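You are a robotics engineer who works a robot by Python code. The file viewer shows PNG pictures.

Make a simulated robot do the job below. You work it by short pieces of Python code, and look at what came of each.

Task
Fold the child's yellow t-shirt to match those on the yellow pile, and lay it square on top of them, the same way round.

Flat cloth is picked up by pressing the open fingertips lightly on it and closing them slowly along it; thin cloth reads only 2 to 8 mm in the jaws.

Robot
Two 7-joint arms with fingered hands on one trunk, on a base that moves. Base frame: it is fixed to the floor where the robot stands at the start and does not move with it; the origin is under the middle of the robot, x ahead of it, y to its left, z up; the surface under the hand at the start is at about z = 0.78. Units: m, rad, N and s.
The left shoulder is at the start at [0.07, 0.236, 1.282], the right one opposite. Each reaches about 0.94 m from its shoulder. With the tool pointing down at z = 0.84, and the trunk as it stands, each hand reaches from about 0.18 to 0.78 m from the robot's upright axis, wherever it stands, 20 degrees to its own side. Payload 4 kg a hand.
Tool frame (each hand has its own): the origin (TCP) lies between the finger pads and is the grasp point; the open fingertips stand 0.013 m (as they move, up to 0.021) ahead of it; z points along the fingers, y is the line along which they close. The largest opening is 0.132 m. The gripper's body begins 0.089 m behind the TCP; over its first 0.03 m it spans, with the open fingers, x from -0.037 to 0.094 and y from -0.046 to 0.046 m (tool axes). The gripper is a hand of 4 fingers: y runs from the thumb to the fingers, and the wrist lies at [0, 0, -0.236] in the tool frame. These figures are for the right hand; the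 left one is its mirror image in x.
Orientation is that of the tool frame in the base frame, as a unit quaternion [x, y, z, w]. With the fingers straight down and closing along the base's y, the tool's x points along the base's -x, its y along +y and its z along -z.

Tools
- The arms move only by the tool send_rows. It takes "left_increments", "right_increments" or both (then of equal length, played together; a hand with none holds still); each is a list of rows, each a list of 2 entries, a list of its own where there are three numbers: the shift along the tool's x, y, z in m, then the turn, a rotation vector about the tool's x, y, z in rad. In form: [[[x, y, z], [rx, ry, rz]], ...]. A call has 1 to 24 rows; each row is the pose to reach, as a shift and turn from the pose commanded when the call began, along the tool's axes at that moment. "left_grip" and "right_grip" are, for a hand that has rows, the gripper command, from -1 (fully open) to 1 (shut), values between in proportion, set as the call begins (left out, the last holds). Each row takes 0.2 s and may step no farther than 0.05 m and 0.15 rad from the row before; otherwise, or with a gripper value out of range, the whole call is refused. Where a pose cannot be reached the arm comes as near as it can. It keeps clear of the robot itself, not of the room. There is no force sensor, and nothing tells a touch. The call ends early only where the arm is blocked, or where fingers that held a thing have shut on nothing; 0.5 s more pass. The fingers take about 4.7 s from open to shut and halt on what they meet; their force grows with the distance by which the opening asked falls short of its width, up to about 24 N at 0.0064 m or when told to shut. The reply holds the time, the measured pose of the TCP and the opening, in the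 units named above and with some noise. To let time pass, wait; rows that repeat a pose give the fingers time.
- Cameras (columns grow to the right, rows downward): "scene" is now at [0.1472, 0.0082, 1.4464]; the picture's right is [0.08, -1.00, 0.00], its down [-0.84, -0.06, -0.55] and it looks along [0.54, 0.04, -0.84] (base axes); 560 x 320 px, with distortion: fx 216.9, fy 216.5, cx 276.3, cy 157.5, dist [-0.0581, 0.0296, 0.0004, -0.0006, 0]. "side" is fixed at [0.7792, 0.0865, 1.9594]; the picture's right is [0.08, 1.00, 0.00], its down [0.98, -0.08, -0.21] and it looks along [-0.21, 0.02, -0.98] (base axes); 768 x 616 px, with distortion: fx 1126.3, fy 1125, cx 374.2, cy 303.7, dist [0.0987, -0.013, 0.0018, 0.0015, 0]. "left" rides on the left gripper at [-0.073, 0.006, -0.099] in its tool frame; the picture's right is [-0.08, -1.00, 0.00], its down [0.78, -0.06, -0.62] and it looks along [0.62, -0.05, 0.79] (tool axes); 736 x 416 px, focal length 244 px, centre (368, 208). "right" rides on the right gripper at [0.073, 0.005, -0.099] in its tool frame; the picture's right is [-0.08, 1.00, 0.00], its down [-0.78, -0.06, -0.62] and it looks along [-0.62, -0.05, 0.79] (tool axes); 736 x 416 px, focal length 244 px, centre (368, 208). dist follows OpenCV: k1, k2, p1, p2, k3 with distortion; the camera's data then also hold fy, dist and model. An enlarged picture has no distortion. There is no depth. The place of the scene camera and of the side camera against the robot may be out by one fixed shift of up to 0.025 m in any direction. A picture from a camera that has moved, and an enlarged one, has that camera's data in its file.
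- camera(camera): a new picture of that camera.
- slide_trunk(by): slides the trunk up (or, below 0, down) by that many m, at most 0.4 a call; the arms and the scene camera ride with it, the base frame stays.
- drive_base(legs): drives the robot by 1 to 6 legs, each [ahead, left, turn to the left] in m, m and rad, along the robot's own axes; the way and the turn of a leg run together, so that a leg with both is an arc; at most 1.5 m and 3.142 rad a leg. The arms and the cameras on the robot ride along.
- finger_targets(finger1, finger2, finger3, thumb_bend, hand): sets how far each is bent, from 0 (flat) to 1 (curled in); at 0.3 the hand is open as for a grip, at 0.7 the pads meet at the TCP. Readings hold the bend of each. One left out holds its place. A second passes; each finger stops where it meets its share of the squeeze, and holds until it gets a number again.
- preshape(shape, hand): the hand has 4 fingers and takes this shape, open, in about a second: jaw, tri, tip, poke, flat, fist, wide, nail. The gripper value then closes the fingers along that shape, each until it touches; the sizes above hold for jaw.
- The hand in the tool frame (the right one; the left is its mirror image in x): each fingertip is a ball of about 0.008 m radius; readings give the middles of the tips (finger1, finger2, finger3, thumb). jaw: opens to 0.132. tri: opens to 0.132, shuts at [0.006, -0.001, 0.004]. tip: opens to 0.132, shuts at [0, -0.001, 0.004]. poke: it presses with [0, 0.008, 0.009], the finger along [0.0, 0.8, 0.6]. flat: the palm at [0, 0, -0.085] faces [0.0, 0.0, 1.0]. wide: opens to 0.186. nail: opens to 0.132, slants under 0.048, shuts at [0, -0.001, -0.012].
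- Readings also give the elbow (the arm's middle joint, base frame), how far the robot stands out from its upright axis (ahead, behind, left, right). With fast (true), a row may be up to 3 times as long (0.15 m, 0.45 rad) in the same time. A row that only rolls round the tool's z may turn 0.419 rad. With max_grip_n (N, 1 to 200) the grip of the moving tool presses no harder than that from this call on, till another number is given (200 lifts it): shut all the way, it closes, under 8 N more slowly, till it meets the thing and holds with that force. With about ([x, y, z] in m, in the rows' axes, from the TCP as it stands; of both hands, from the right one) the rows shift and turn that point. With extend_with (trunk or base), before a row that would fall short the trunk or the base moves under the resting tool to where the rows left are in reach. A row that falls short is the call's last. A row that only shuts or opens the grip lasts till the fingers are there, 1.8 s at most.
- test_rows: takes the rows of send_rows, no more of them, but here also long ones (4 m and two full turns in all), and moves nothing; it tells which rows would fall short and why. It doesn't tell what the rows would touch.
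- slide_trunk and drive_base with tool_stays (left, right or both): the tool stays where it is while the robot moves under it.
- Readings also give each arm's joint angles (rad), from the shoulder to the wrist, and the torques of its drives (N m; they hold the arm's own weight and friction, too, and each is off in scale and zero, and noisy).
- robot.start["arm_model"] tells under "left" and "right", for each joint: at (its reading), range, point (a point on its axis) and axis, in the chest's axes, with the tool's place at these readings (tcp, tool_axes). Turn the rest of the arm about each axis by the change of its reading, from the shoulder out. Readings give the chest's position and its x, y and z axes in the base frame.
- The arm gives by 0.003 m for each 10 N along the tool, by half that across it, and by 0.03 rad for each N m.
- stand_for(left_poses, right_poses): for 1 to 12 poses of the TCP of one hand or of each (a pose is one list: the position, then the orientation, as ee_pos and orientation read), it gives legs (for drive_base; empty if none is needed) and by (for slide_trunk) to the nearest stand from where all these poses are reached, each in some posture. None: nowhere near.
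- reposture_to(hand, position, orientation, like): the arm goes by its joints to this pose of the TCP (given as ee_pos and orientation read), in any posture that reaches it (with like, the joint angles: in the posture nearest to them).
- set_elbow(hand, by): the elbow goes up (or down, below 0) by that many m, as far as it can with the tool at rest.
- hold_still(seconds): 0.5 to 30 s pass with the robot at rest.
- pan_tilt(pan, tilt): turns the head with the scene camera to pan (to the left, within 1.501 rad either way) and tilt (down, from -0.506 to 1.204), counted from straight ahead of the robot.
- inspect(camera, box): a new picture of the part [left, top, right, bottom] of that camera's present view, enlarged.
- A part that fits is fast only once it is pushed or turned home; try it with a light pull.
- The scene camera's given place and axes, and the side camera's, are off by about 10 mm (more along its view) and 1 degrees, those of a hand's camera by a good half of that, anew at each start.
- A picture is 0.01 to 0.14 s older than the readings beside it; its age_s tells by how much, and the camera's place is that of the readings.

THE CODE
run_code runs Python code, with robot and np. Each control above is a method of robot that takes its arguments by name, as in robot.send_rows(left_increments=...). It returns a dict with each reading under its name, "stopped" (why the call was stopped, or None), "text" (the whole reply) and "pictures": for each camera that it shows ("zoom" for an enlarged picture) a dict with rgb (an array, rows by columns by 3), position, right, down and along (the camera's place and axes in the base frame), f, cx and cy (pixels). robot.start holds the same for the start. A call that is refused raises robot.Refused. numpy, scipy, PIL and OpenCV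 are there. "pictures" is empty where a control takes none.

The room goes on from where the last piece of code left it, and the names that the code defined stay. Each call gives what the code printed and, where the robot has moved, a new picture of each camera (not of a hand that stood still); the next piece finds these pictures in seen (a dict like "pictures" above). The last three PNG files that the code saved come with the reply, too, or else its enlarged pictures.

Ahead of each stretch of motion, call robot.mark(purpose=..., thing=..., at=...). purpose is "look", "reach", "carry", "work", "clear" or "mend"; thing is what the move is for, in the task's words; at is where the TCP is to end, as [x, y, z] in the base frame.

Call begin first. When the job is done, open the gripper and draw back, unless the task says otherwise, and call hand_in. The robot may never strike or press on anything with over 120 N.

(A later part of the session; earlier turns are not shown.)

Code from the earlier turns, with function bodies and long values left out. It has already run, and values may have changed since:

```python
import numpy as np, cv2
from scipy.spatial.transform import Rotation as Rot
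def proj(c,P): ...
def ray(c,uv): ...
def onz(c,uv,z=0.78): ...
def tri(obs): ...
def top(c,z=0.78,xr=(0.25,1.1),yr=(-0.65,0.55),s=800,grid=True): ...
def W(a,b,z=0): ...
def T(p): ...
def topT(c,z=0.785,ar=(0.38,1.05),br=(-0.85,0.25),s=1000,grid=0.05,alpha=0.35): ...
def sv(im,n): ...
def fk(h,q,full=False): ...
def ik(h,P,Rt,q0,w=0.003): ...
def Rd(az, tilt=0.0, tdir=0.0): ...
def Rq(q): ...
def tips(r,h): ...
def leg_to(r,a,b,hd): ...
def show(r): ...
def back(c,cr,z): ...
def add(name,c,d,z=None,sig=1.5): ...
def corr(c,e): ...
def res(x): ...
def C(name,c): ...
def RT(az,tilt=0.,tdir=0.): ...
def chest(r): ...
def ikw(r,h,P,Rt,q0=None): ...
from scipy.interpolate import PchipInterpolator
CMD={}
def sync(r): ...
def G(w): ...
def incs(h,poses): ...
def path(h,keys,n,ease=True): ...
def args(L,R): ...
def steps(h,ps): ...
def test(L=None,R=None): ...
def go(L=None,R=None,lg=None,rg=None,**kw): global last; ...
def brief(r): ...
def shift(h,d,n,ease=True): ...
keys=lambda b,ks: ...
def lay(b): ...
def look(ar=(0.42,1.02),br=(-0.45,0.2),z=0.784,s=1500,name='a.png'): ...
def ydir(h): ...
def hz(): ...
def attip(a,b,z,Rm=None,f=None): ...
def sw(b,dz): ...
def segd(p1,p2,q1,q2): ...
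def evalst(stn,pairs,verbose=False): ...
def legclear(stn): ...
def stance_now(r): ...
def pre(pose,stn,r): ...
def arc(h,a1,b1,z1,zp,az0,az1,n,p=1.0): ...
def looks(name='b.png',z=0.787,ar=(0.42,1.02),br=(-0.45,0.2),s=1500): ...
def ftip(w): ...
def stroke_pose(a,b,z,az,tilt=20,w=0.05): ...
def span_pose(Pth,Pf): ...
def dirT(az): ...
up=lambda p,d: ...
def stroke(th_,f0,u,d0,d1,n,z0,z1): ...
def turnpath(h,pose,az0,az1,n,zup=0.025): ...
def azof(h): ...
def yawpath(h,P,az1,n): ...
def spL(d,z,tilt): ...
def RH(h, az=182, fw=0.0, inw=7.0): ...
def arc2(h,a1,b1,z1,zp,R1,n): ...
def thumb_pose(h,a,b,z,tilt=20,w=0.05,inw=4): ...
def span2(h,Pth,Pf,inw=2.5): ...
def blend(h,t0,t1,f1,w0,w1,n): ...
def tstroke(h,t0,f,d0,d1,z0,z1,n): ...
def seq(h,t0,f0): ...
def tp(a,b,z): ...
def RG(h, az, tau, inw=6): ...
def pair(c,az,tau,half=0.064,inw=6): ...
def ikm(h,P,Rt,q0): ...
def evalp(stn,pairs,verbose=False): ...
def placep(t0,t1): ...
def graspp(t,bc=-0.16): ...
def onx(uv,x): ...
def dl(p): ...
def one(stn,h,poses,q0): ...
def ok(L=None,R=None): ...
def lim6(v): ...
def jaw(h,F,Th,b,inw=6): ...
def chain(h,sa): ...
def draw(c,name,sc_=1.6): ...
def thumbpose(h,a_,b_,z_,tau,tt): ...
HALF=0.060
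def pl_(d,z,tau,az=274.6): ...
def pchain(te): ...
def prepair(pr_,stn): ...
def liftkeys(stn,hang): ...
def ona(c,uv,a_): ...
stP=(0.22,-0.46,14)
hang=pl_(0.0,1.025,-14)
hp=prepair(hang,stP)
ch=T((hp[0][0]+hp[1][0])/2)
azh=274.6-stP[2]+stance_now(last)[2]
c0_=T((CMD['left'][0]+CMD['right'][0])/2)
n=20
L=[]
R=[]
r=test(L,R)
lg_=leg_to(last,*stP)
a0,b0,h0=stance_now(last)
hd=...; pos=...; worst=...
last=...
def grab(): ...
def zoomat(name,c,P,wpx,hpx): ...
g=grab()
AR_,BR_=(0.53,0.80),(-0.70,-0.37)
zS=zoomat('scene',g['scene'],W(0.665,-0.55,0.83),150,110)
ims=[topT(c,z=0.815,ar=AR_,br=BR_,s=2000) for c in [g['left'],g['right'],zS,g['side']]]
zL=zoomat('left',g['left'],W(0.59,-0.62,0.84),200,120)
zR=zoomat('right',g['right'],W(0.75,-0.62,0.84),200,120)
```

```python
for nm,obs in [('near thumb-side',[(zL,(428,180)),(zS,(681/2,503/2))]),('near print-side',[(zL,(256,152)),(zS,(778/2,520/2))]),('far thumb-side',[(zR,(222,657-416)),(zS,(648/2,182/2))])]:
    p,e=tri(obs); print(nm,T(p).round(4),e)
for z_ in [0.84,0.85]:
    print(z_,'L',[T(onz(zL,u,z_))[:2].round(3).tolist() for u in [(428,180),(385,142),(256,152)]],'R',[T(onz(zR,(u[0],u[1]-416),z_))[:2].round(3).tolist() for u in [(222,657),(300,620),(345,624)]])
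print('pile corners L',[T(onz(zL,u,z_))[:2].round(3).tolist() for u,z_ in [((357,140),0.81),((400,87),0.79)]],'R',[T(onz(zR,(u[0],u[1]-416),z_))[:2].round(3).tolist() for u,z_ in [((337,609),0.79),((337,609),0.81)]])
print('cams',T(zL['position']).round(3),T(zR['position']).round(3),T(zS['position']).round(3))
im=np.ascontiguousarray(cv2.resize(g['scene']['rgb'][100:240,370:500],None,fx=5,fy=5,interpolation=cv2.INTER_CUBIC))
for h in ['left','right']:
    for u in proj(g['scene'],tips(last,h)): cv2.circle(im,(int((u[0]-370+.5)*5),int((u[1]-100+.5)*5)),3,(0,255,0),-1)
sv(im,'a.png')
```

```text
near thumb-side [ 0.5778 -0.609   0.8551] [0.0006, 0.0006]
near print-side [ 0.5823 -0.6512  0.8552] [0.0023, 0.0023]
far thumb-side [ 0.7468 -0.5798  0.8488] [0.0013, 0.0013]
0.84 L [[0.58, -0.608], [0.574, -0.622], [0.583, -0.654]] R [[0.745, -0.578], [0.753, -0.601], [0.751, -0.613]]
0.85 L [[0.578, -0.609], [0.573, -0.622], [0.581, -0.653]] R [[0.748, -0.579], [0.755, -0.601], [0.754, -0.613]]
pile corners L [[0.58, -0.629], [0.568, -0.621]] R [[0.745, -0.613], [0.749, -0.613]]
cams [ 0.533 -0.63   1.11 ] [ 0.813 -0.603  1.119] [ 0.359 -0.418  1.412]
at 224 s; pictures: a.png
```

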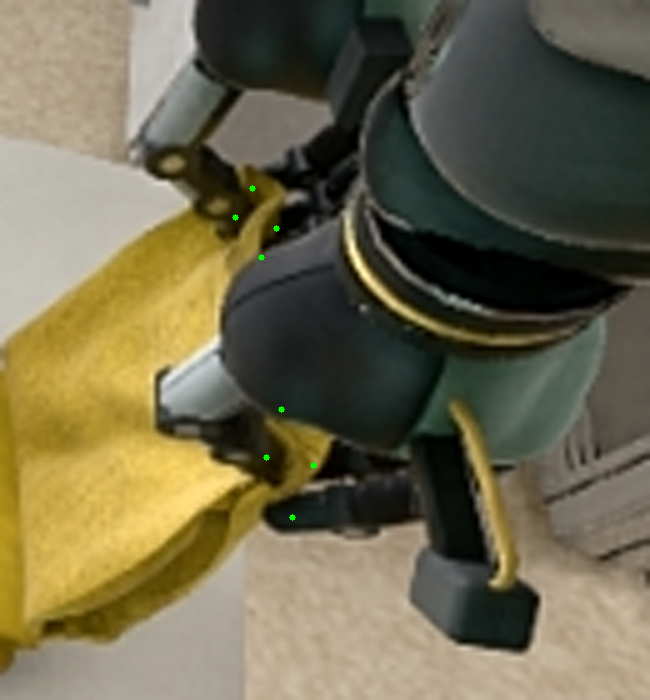

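```python
c_now=T((CMD['left'][0]+CMD['right'][0])/2); print(c_now,azof('left'),azof('right'))
g2=grab(); zL2=zoomat('left',g2['left'],W(0.59,-0.62,0.84),200,120); zR2=zoomat('right',g2['right'],W(0.75,-0.62,0.84),200,120)
sv(np.vstack([np.hstack([zL['rgb'],zL2['rgb']]),np.hstack([zR['rgb'],zR2['rgb']])]),'a.png')
def ppath(keys,n,ease=True):
    ks=np.array(keys,float); d=np.linalg.norm(np.diff(ks[:,:3],axis=0),axis=1)+0.002*np.abs(np.diff(ks[:,3:],axis=0)).sum(1); s=np.r_[0,np.cumsum(d)]/d.sum(); u=np.arange(1,n+1)/n
    if ease: u=0.5*u+0.5*(0.5-0.5*np.cos(np.pi*u))
    v=PchipInterpolator(s,ks)(np.clip(u,0,1)); ps=[pair(W(*x[:3]),x[3],x[4],HALF) for x in v]
    return [p[0] for p in ps],[p[1] for p in ps]
kA=[*c_now,274.3,-14]; kB=[0.6725,-0.655,1.0,270.5,-21]
L,R=ppath([kA,kB],6); print(ok(L,R))
kC=[[0.671,-0.650,0.985,270.5,-22],[0.669,-0.61,0.96,272,-26],[0.665,-0.55,0.925,274,-30],[0.659,-0.50,0.885,274.9,-30],[0.651,-0.452,0.843,274.9,-30],[0.646,-0.39,0.855,274.9,-30]]
L2,R2=ppath([kB]+kC,16); print(ok(L+L2,R+R2))
```

```text
[ 0.67064592 -0.63526037  1.02455   ] 274.11862066315115 274.2569411353892
OK
OK
at 226 s; pictures: scene, side, a.png
```

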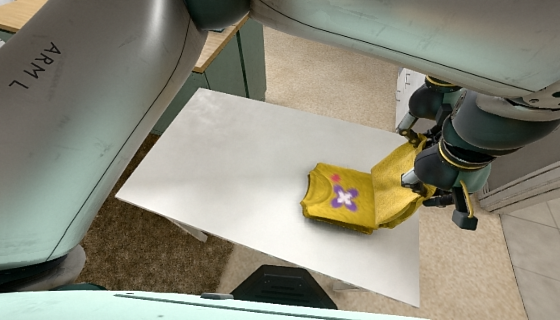

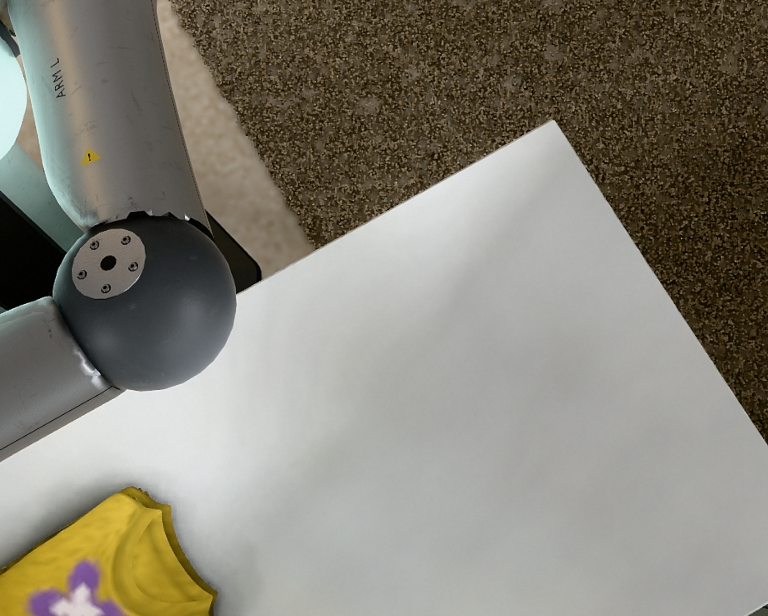

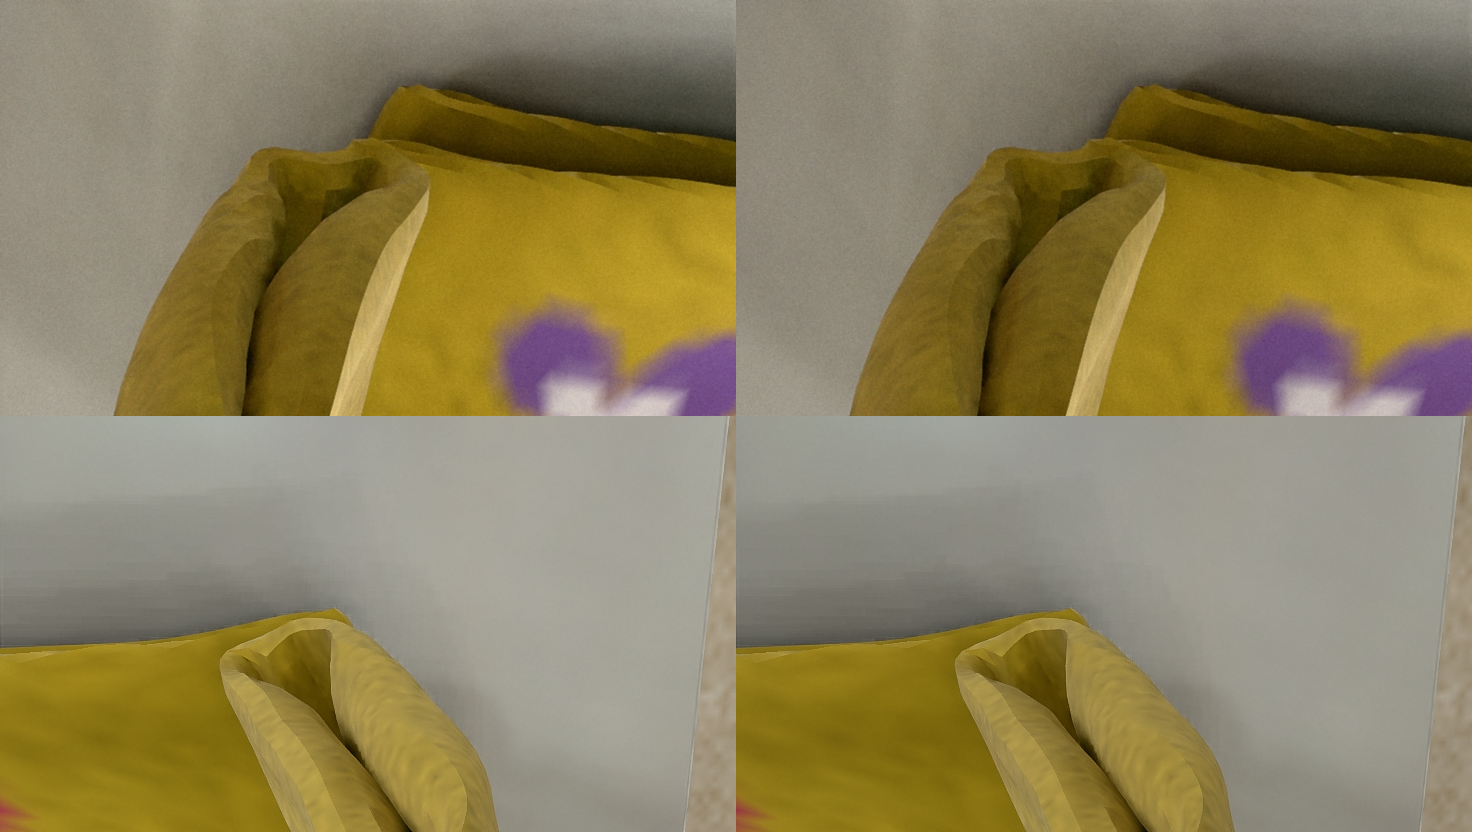

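```python
kB=[0.672,-0.650,1.0,270.5,-21]
L,R=ppath([kA,kB],6)
robot.mark(purpose='carry',thing="folded yellow t-shirt onto the yellow pile",at=[float(x) for x in pair(W(0.651,-0.452,0.843),274.9,-30,HALF)[0][0]])
go(L,R); show(last)
def survey(Pn=W(0.59,-0.62,0.83),Pf=W(0.75,-0.61,0.83),wp=220,hp_=124):
    global g,zL,zR,zS
    g=grab(); zL=zoomat('left',g['left'],Pn,wp,hp_); zR=zoomat('right',g['right'],Pf,wp,hp_); zS=zoomat('scene',g['scene'],W(0.665,-0.55,0.83),150,110)
    sv(np.vstack([zL['rgb'],zR['rgb']]),'a.png'); sv(cv2.resize(zS['rgb'],None,fx=2,fy=2,interpolation=cv2.INTER_CUBIC),'b.png')
    ims=[topT(c,z=0.82,ar=AR_,br=BR_,s=2000) for c in [g['left'],g['right']]]; sv(np.hstack(ims),'c.png')
survey()
```

```text
stopped None t 228.1
left [ 0.6117 -0.6498  1.0005] w 0.0018 q [ 1.83 -0.25 -1.62  1.69 -1.09  0.06  1.79] tq [14.51, 5.02, 8.87, -1.68, 0.8, -0.08, -0.03]
   tipsT [[0.5892, -0.6538, 0.9961], [0.6123, -0.6632, 0.9989], [0.6346, -0.6514, 1.0001], [0.6118, -0.6447, 0.9974]] bend [0.73, 0.67, 0.73, 0.71]
right [ 0.7318 -0.6494  1.0002] w 0.0038 q [ 2.27  0.49 -2.4   1.94 -1.35  0.47 -1.74] tq [18.82, -1.55, 5.0, -3.2, -1.18, 0.04, 0.17]
   tipsT [[0.7543, -0.6549, 0.9957], [0.7307, -0.6611, 0.9988], [0.7095, -0.6509, 1.0004], [0.7321, -0.6431, 0.9971]] bend [0.72, 0.67, 0.73, 0.69]
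base [ 0.2189 -0.4674  0.    ] 13.66 chest z 1.2415
at 228 s; pictures: scene, right, left, side, a.png, b.png, c.png
```

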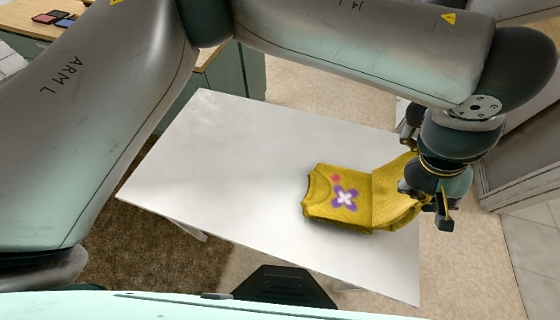

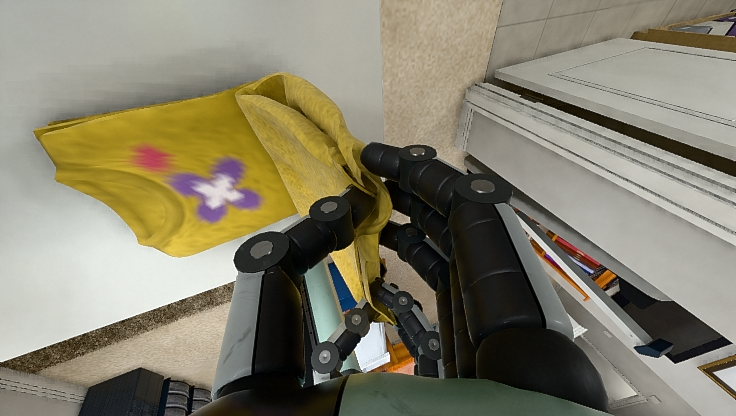

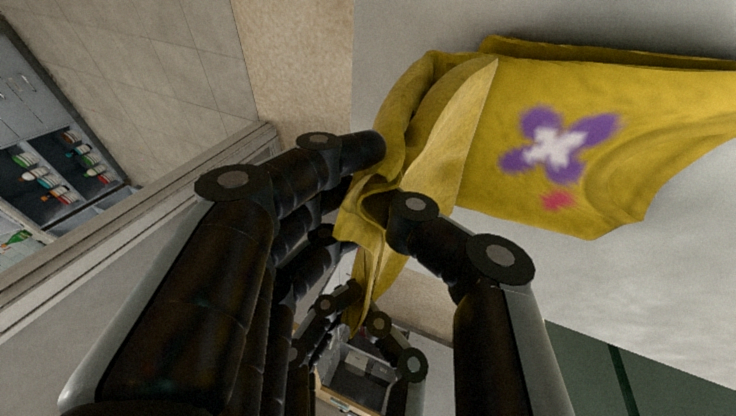

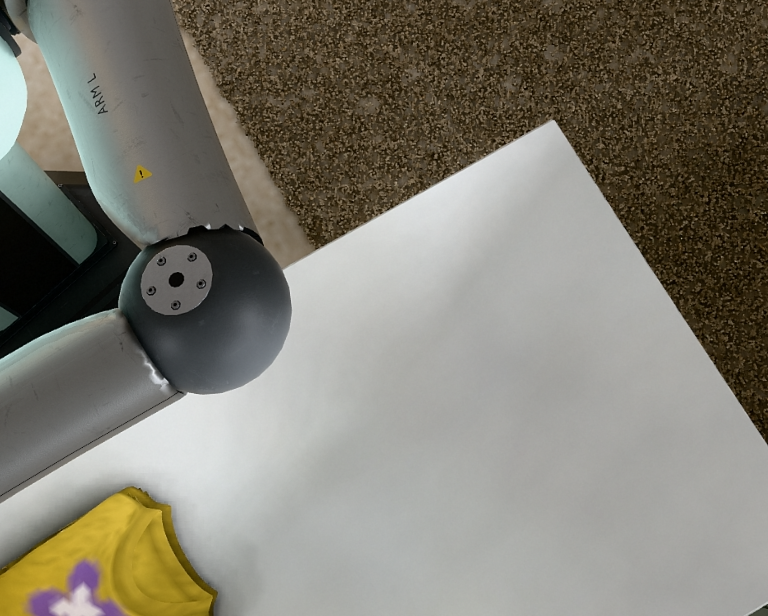

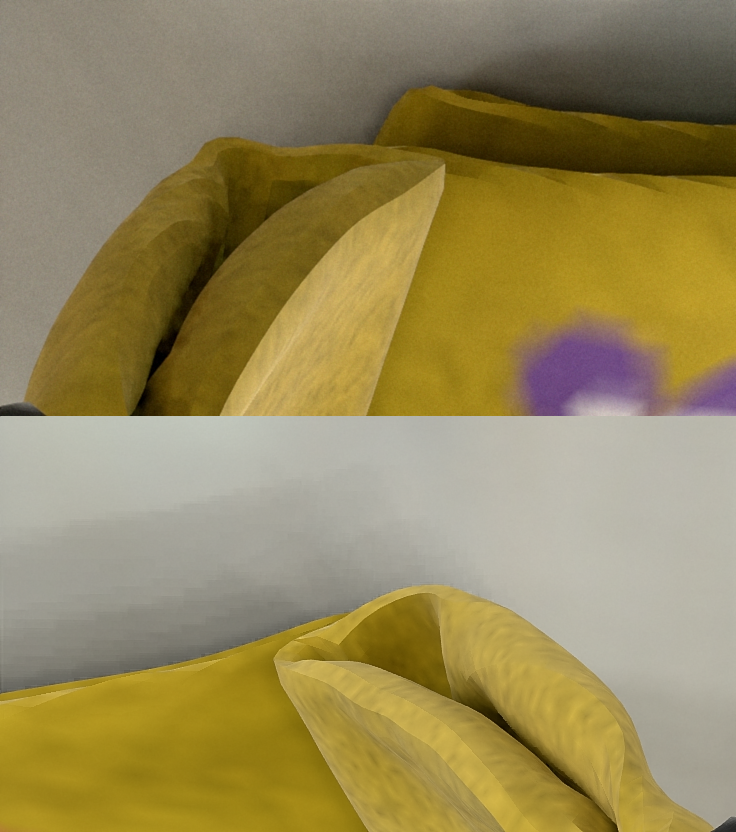

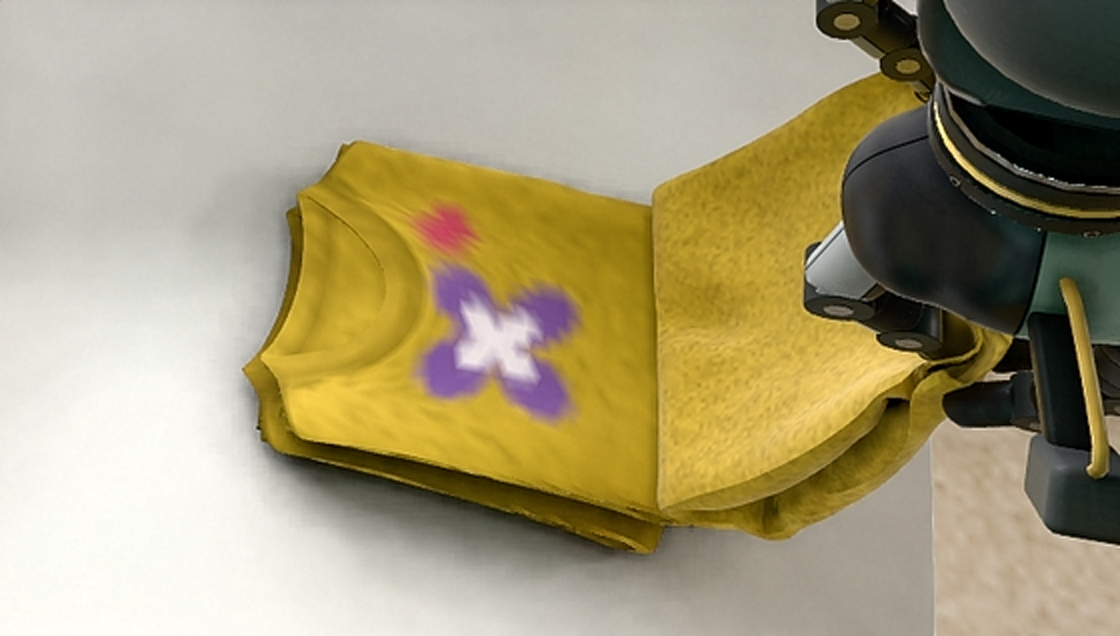

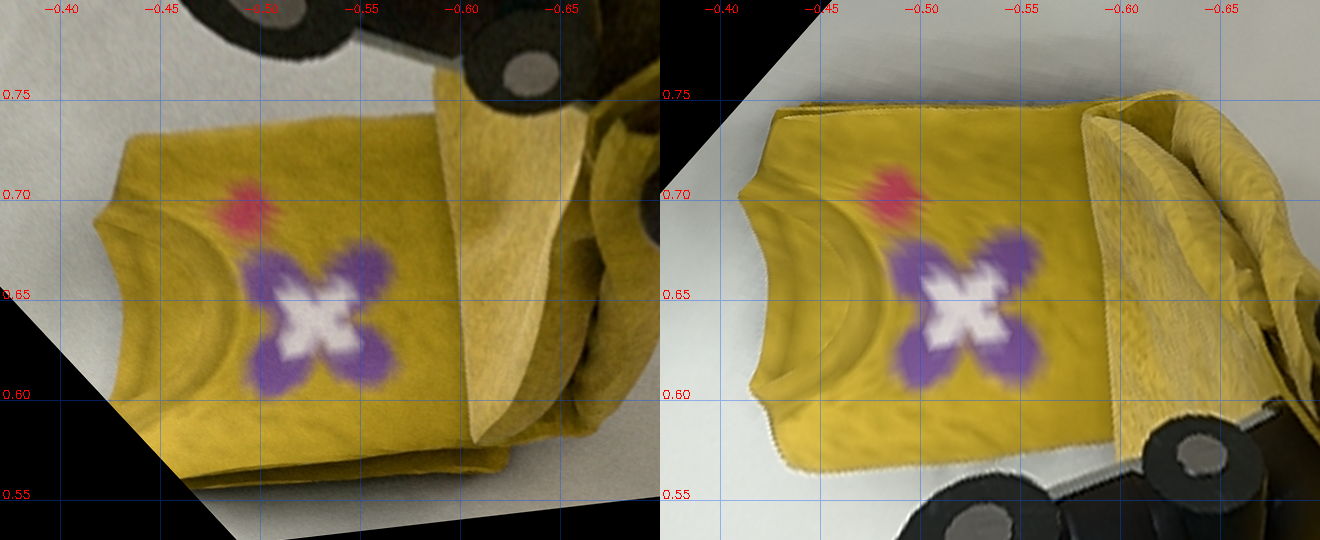

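```python
for nm,obs in [('near thumb-side',[(zL,(444,162)),(zS,(660/2,510/2))]),('near print-side',[(zL,(212,139)),(zS,(786/2,538/2))]),('far thumb-side',[(zR,(275,657-416)),(zS,(655/2,188/2))])]:
    p,e=tri(obs); print(nm,T(p).round(4),e)
# thumb-side silhouette line from both hand cameras and the scene
for c,nm,uvs in [(zL,'L',[(444,162),(405,290),(368,414)]),(zR,'R',[(275,657-416),(320,745-416),(367,830-416)]),(zS,'S',[(655/2,188/2),(657/2,350/2),(660/2,510/2)])]:
    for z_ in [0.82,0.835]: print(nm,z_,[T(onz(c,u,z_))[:2].round(3).tolist() for u in uvs])
print(T(zL['position']).round(3),T(zR['position']).round(3))
```

```text
near thumb-side [ 0.5776 -0.6069  0.8365] [0.002, 0.002]
near print-side [ 0.5814 -0.6612  0.8402] [0.0023, 0.0023]
far thumb-side [ 0.7491 -0.5858  0.8418] [0.001, 0.001]
L 0.82 [[0.578, -0.607], [0.609, -0.603], [0.645, -0.599]]
L 0.835 [[0.576, -0.608], [0.605, -0.605], [0.639, -0.601]]
R 0.82 [[0.744, -0.582], [0.718, -0.584], [0.688, -0.587]]
R 0.835 [[0.748, -0.584], [0.723, -0.586], [0.695, -0.589]]
S 0.82 [[0.764, -0.593], [0.667, -0.603], [0.586, -0.611]]
S 0.835 [[0.753, -0.589], [0.66, -0.598], [0.58, -0.607]]
[ 0.535 -0.625  1.083] [ 0.816 -0.616  1.091]
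at 228 s; pictures: none, as the robot has not moved
```

```python
kM=[0.657,-0.503,0.918,275.5,-30]
L,R=ppath([kB,[0.669,-0.60,0.99,272,-23],[0.664,-0.555,0.965,274,-27],kM],12)
r=test(L,R)
if 'every row is in reach' in r['text']:
    go(L,R); show(last); survey(W(0.59,-0.58,0.83),W(0.75,-0.57,0.83),330,186)
```

```text
left max step (np.float64(0.0171), 0.029)
right max step (np.float64(0.0182), 0.029)
every row is in reach
left fingertips at the last pose, as now bent (base frame): [[0.737, -0.23, 0.914], [0.762, -0.227, 0.918], [0.775, -0.204, 0.918], [0.752, -0.211, 0.914]]
right fingertips at the last pose, as now bent (base frame): [[0.881, -0.15, 0.914], [0.864, -0.167, 0.918], [0.839, -0.169, 0.918], [0.855, -0.151, 0.913]]
stopped None t 231.7
left [ 0.5981 -0.5081  0.9184] w 0.0018 q [ 1.59  0.26 -1.77  2.13 -0.88 -0.25  1.65] tq [16.89, 0.36, 8.84, 0.23, 1.0, 0.09, 0.05]
   tipsT [[0.576, -0.5146, 0.9146], [0.5998, -0.5215, 0.9189], [0.621, -0.5078, 0.9184], [0.5978, -0.5036, 0.9146]] bend [0.73, 0.67, 0.73, 0.71]
right [ 0.7166 -0.4966  0.9178] w 0.0032 q [ 1.99 -0.06 -2.37  1.61 -1.31  0.56 -1.58] tq [21.23, 2.61, 3.4, -2.23, -1.31, -0.22, 0.19]
   tipsT [[0.7396, -0.5004, 0.9155], [0.7179, -0.5099, 0.918], [0.6946, -0.5, 0.9183], [0.7164, -0.4908, 0.9137]] bend [0.72, 0.67, 0.73, 0.69]
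base [ 0.2189 -0.4674  0.    ] 13.66 chest z 1.2423
at 232 s; pictures: scene, right, left, side, a.png, b.png, c.png
```

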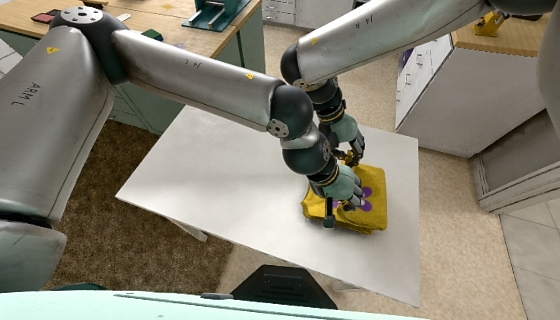

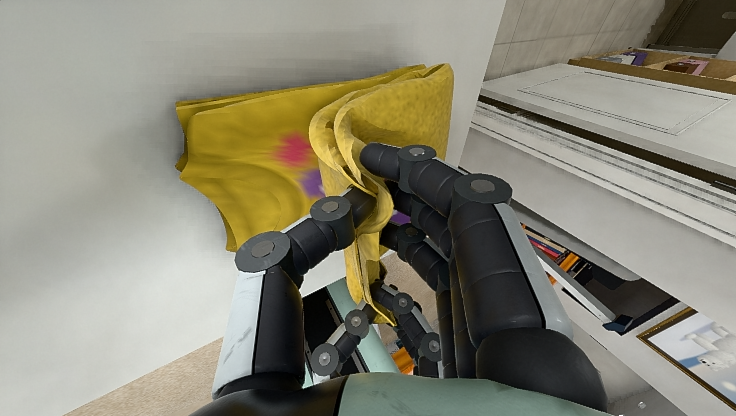

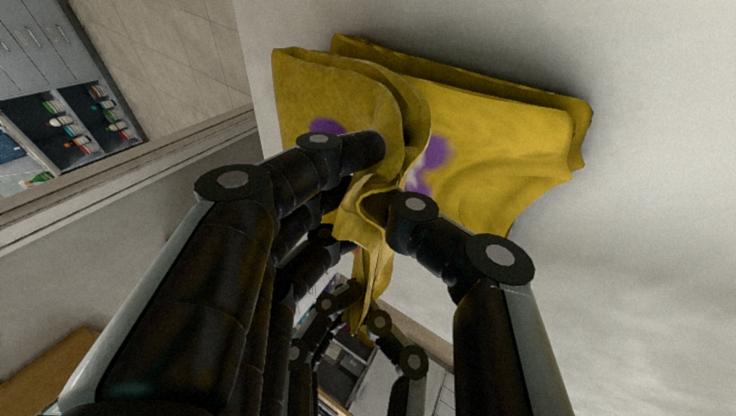

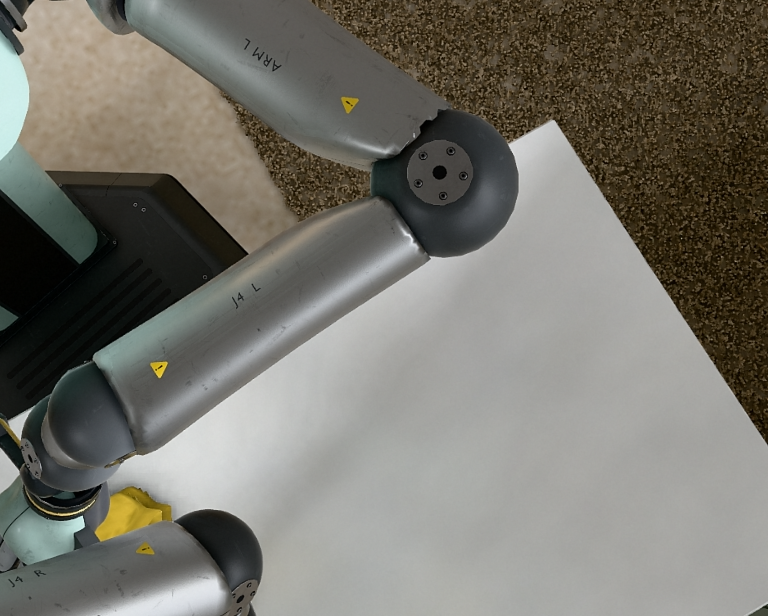

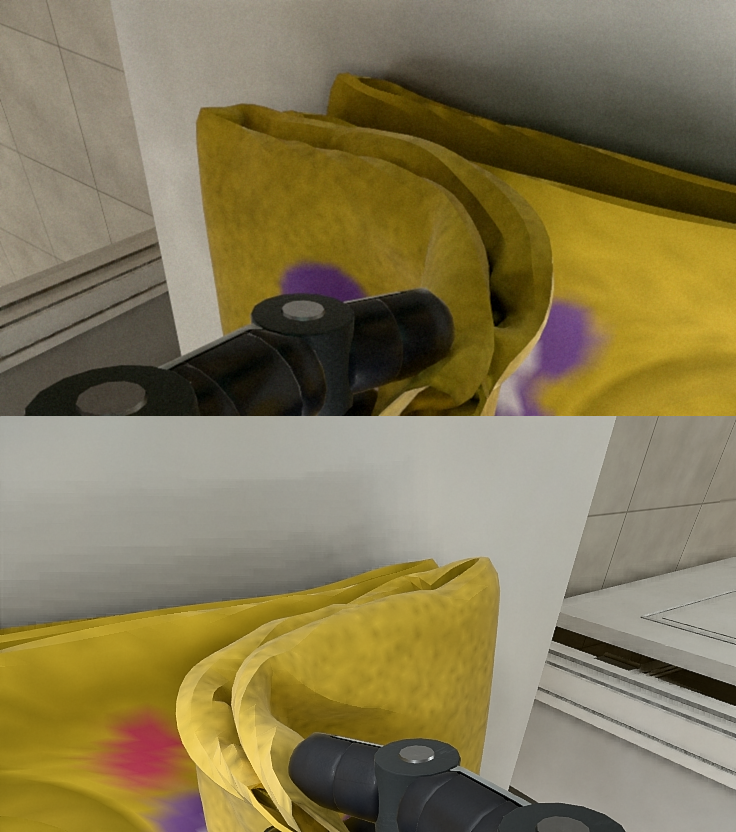

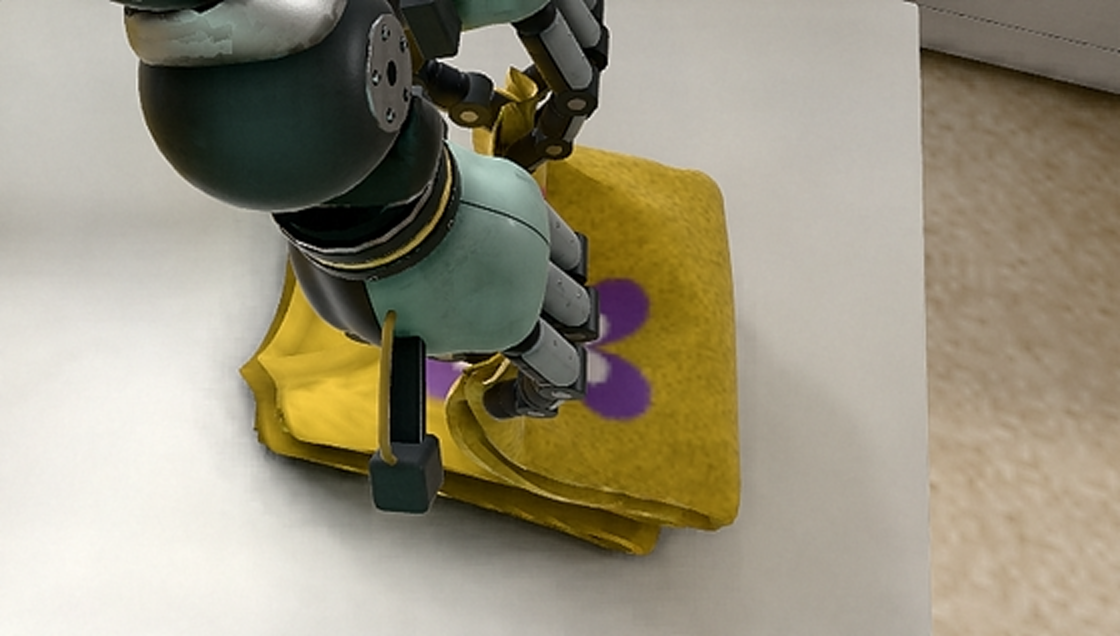

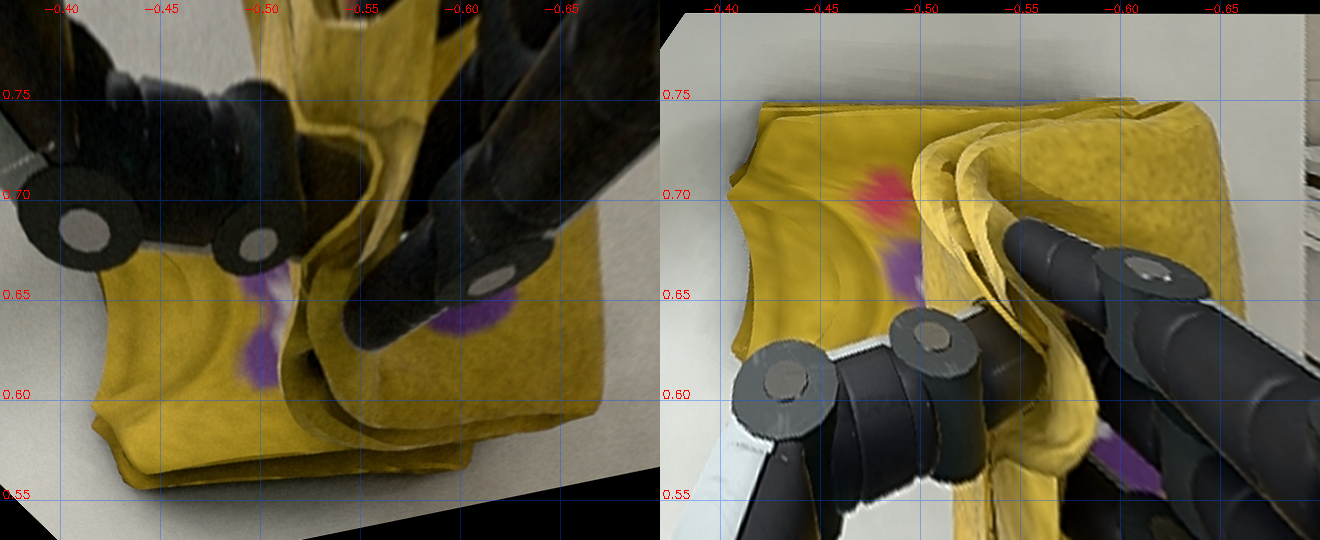

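```python
for nm,obs in [('near fold corner',[(zL,(200,110)),(zS,(728/2,524/2))]),('far fold corner',[(zR,(488,558-416)),(zS,(710/2,175/2))]),('pile low near corner',[(zL,(338,74)),(zS,(650/2,553/2))])]:
    p,e=tri(obs); print(nm,T(p).round(4),e)
for c,nm,uvs in [(zL,'L',[(198,125),(208,240),(220,335)]),(zR,'R',[(497,590-416),(490,690-416),(483,780-416)]),(zS,'S',[(722/2,195/2),(737/2,350/2),(739/2,500/2)])]:
    for z_ in [0.82,0.83]: print(nm,z_,[T(onz(c,u,z_))[:2].round(3).tolist() for u in uvs])
print('pile low far corner',T(onz(zR,(432,560-416),0.795)).round(3))
```

```text
near fold corner [ 0.5788 -0.6312  0.853 ] [0.0012, 0.0012]
far fold corner [ 0.7579 -0.6092  0.8504] [0.0039, 0.0039]
pile low near corner [ 0.5717 -0.6166  0.8004] [0.0003, 0.0003]
L 0.82 [[0.6, -0.669], [0.649, -0.671], [0.701, -0.67]]
L 0.83 [[0.595, -0.658], [0.641, -0.66], [0.691, -0.659]]
R 0.82 [[0.736, -0.646], [0.689, -0.657], [0.634, -0.668]]
R 0.83 [[0.739, -0.635], [0.695, -0.645], [0.643, -0.656]]
S 0.82 [[0.772, -0.63], [0.682, -0.643], [0.604, -0.648]]
S 0.83 [[0.765, -0.627], [0.676, -0.639], [0.6, -0.644]]
pile low far corner [ 0.744 -0.629  0.795]
at 232 s; pictures: none, as the robot has not moved
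```

```python
kE=[0.6505,-0.447,0.846,275.5,-32]
L,R=ppath([kM,[0.654,-0.472,0.886,275.5,-31],kE],9)
r=test(L,R)
if 'every row is in reach' in r['text']:
    go(L,R); show(last); survey(W(0.58,-0.53,0.82),W(0.745,-0.52,0.82),400,226)
```

```text
left max step (np.float64(0.0129), 0.005)
right max step (np.float64(0.0129), 0.005)
every row is in reach
left fingertips at the last pose, as now bent (base frame): [[0.708, -0.182, 0.842], [0.733, -0.178, 0.846], [0.746, -0.156, 0.846], [0.723, -0.163, 0.842]]
right fingertips at the last pose, as now bent (base frame): [[0.852, -0.101, 0.843], [0.836, -0.12, 0.846], [0.81, -0.121, 0.846], [0.826, -0.103, 0.841]]
stopped None t 233.9
left [ 0.591  -0.4525  0.8467] w 0.0018 q [ 1.44  0.46 -1.9   2.13 -0.7  -0.34  1.35] tq [15.66, 1.5, 6.93, 1.86, 0.75, 0.17, 0.03]
   tipsT [[0.569, -0.4593, 0.843], [0.5927, -0.4659, 0.8477], [0.6139, -0.4521, 0.8468], [0.5907, -0.4482, 0.8427]] bend [0.73, 0.67, 0.73, 0.71]
right [ 0.7102 -0.4408  0.8469] w 0.0032 q [ 1.79 -0.28 -2.44  1.31 -1.31  0.59 -1.59] tq [20.7, 2.34, 3.39, -2.29, -0.85, -0.21, 0.0]
   tipsT [[0.7332, -0.4448, 0.8449], [0.7115, -0.4541, 0.8476], [0.6882, -0.4441, 0.8474], [0.7101, -0.4352, 0.8426]] bend [0.72, 0.67, 0.73, 0.69]
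base [ 0.2189 -0.4674  0.    ] 13.66 chest z 1.2409
at 234 s; pictures: scene, right, left, side, a.png, b.png, c.png
```

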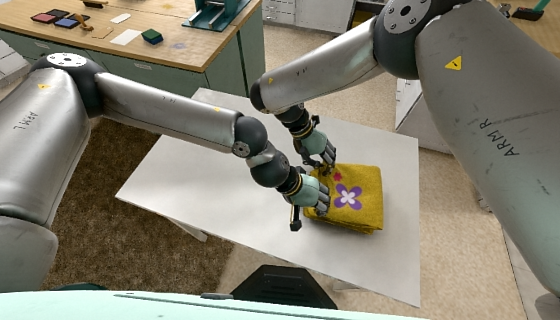

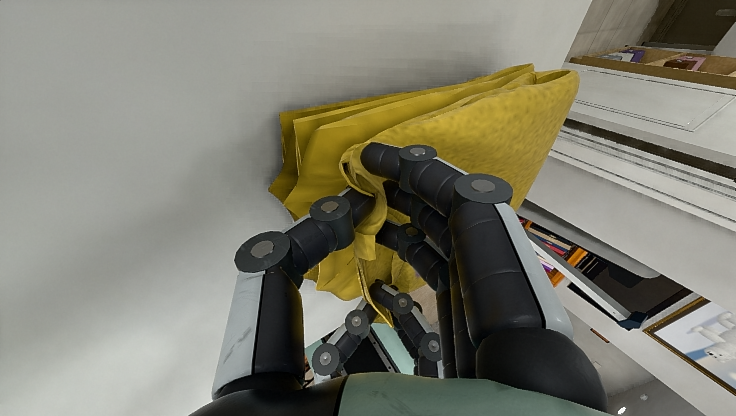

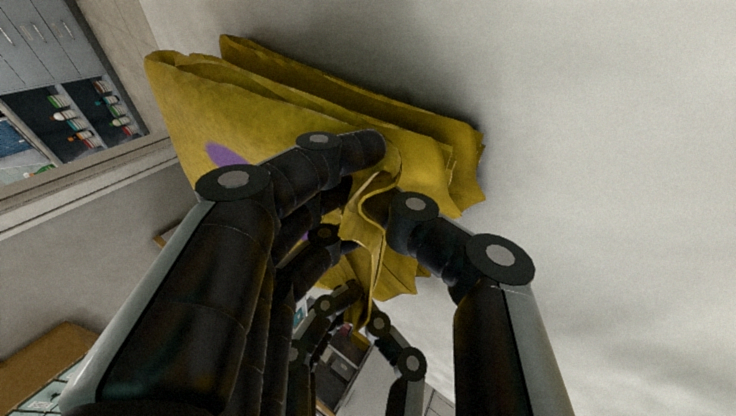

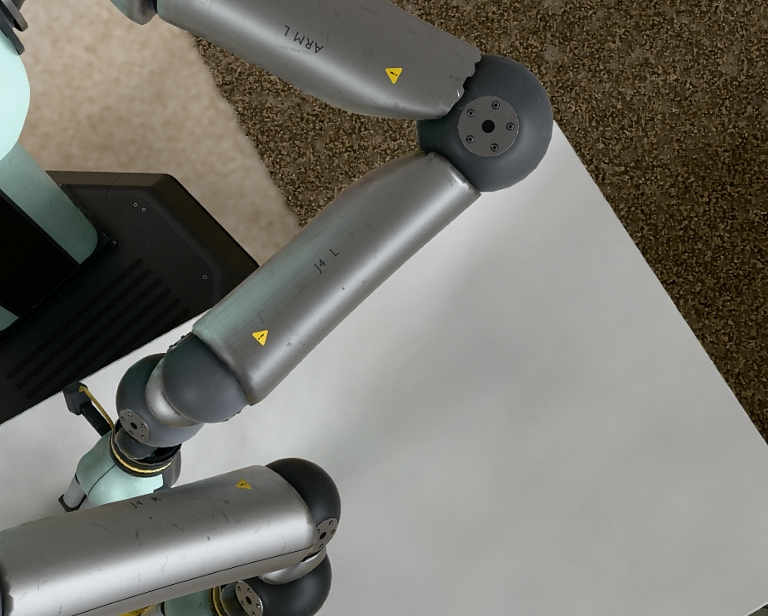

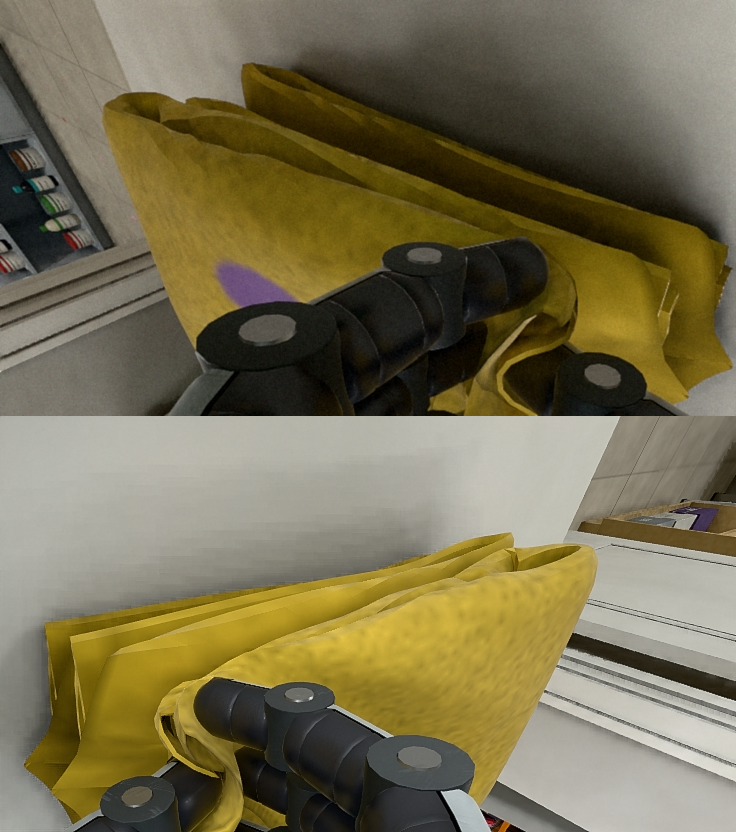

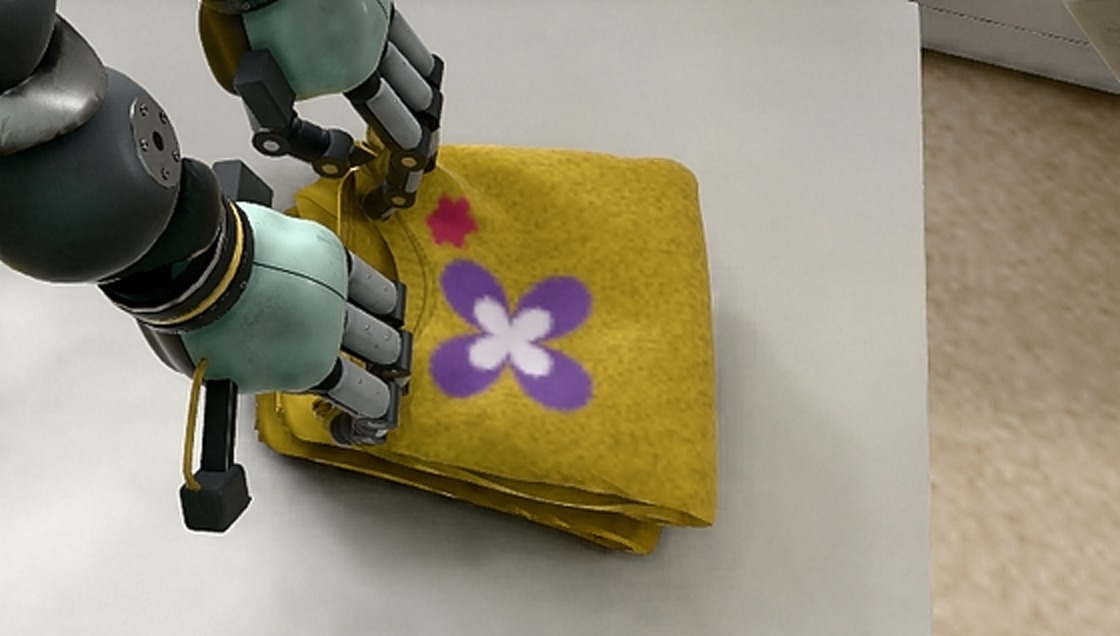

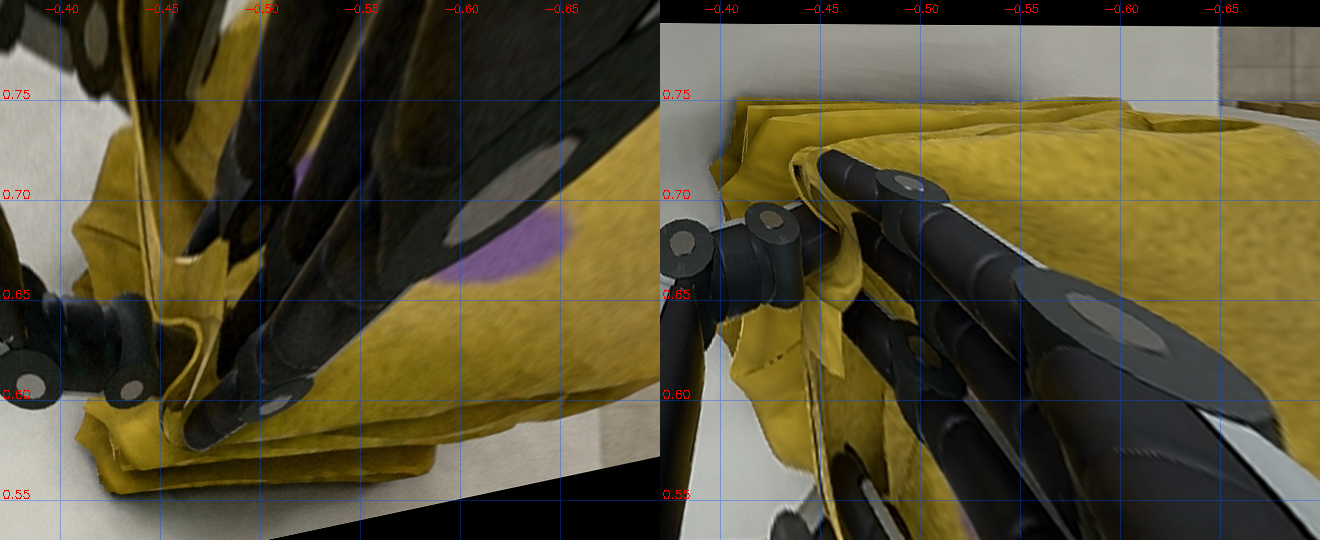

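```python
for nm,obs in [('near fold corner',[(zL,(105,100)),(zS,(714/2,522/2))]),('far fold corner',[(zR,(592,549-416)),(zS,(684/2,162/2))]),('pile low near corner',[(zL,(245,65)),(zS,(650/2,553/2))])]:
    p,e=tri(obs); print(nm,T(p).round(4),e)
for z_ in [0.83,0.84]:
    print(z_,'flower',T(onz(zS,(511/2,336/2),z_)).round(4),'star',T(onz(zS,(451/2,221/2),z_)).round(4),'fold',[T(onz(zS,(u[0]/2,u[1]/2),z_))[:2].round(3).tolist() for u in [(695,175),(712,340),(717,510)]],'far side',[T(onz(zS,(u[0]/2,u[1]/2),z_))[:2].round(3).tolist() for u in [(450,145),(660,158)]],'near side',[T(onz(zS,(u[0]/2,u[1]/2),z_))[:2].round(3).tolist() for u in [(410,448),(680,510)]])
print('pile flower',T(onz(zS,(496/2,343/2),0.815)).round(4),'star',T(onz(zS,(446/2,229/2),0.815)).round(4))
sv(topT(zS,z=0.835,ar=AR_,br=BR_,s=2600),'a.png')
```

```text
near fold corner [ 0.5809 -0.627   0.8458] [0.0024, 0.0024]
far fold corner [ 0.755  -0.594   0.8565] [0.0043, 0.0043]
pile low near corner [ 0.5735 -0.6168  0.7982] [0.0013, 0.0013]
0.83 flower [ 0.647  -0.5303  0.83  ] star [ 0.7025 -0.4902  0.83  ] fold [[0.773, -0.611], [0.677, -0.626], [0.591, -0.634]] far side [[0.749, -0.481], [0.778, -0.592]] near side [[0.574, -0.493], [0.585, -0.618]]
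0.84 flower [ 0.6421 -0.5283  0.84  ] star [ 0.6966 -0.4889  0.84  ] fold [[0.765, -0.608], [0.671, -0.623], [0.587, -0.63]] far side [[0.743, -0.48], [0.77, -0.589]] near side [[0.571, -0.492], [0.581, -0.614]]
pile flower [ 0.6482 -0.5265  0.815 ] star [ 0.7056 -0.4904  0.815 ]
at 234 s; pictures: a.png
```

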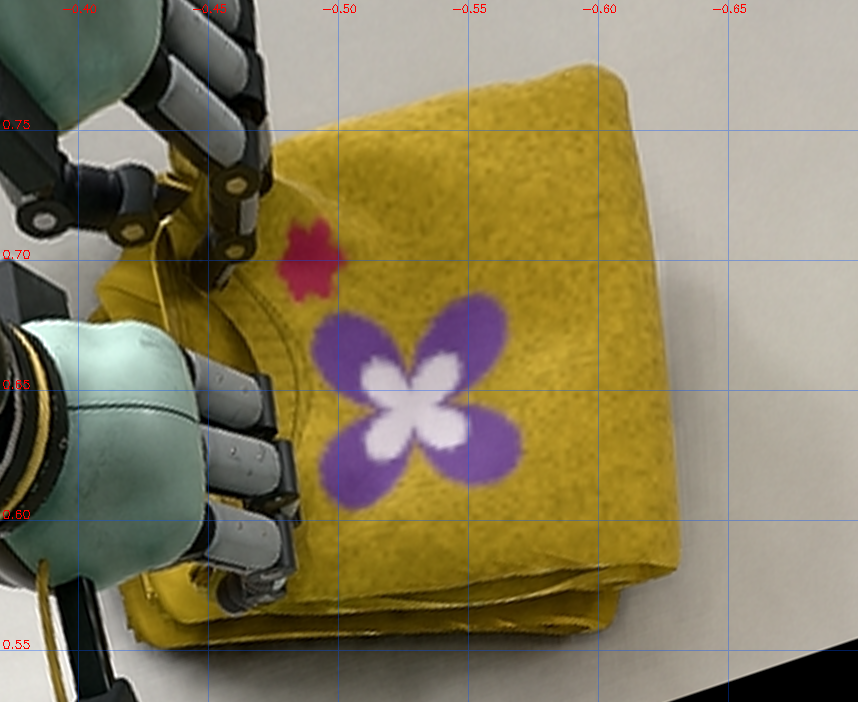

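```python
ax_=np.array([np.cos(np.radians(95.5)),np.sin(np.radians(95.5))])
def kk(d,z,tau): return [kE[0]+ax_[0]*d,kE[1]+ax_[1]*d,z,275.5,tau]
L0,R0=[CMD['left']]*4,[CMD['right']]*4
L,R=ppath([kE,kk(0.025,0.846,-31),kk(0.052,0.848,-28),kk(0.072,0.865,-22),kk(0.085,0.905,-14)],14)
L=L0+L; R=R0+R
r=test(L,R)
if 'every row is in reach' in r['text']:
    robot.mark(purpose='clear',thing="folded yellow t-shirt on the yellow pile",at=[float(x) for x in L[-1][0]])
    go(L,R,lg=G(0.036),rg=G(0.036)); show(last); survey(W(0.60,-0.47,0.82),W(0.72,-0.46,0.82),400,226)
    sv(topT(zS,z=0.83,ar=AR_,br=BR_,s=2600),'c.png')
```

```text
left max step (np.float64(0.011), 0.042)
right max step (np.float64(0.011), 0.042)
every row is in reach
left fingertips at the last pose, as now bent (base frame): [[0.665, -0.107, 0.9], [0.69, -0.104, 0.901], [0.703, -0.083, 0.905], [0.68, -0.088, 0.903]]
right fingertips at the last pose, as now bent (base frame): [[0.809, -0.027, 0.9], [0.793, -0.045, 0.901], [0.768, -0.047, 0.904], [0.783, -0.028, 0.902]]
stopped None t 241.6
left [ 0.5829 -0.3677  0.9053] w 0.0357 q [ 1.74  0.44 -1.87  2.26 -1.06 -0.15  1.65] tq [15.67, 0.71, 7.16, -0.3, 0.62, -0.23, 0.02]
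   tipsT [[0.5633, -0.3969, 0.9047], [0.5859, -0.3937, 0.9066], [0.6085, -0.3905, 0.9091], [0.5811, -0.3426, 0.8958]] bend [0.59, 0.59, 0.59, 0.59]
right [ 0.7019 -0.3568  0.904 ] w 0.036 q [ 1.92 -0.13 -2.2   1.42 -1.21  0.56 -1.52] tq [21.87, 3.35, 5.11, -3.22, -0.68, -0.01, 0.22]
   tipsT [[0.7268, -0.3814, 0.9033], [0.7039, -0.3832, 0.9055], [0.6814, -0.3849, 0.9081], [0.6997, -0.3309, 0.8935]] bend [0.59, 0.59, 0.59, 0.59]
base [ 0.2189 -0.4674  0.    ] 13.66 chest z 1.2405
at 242 s; pictures: scene, right, left, side, a.png, b.png, c.png
```

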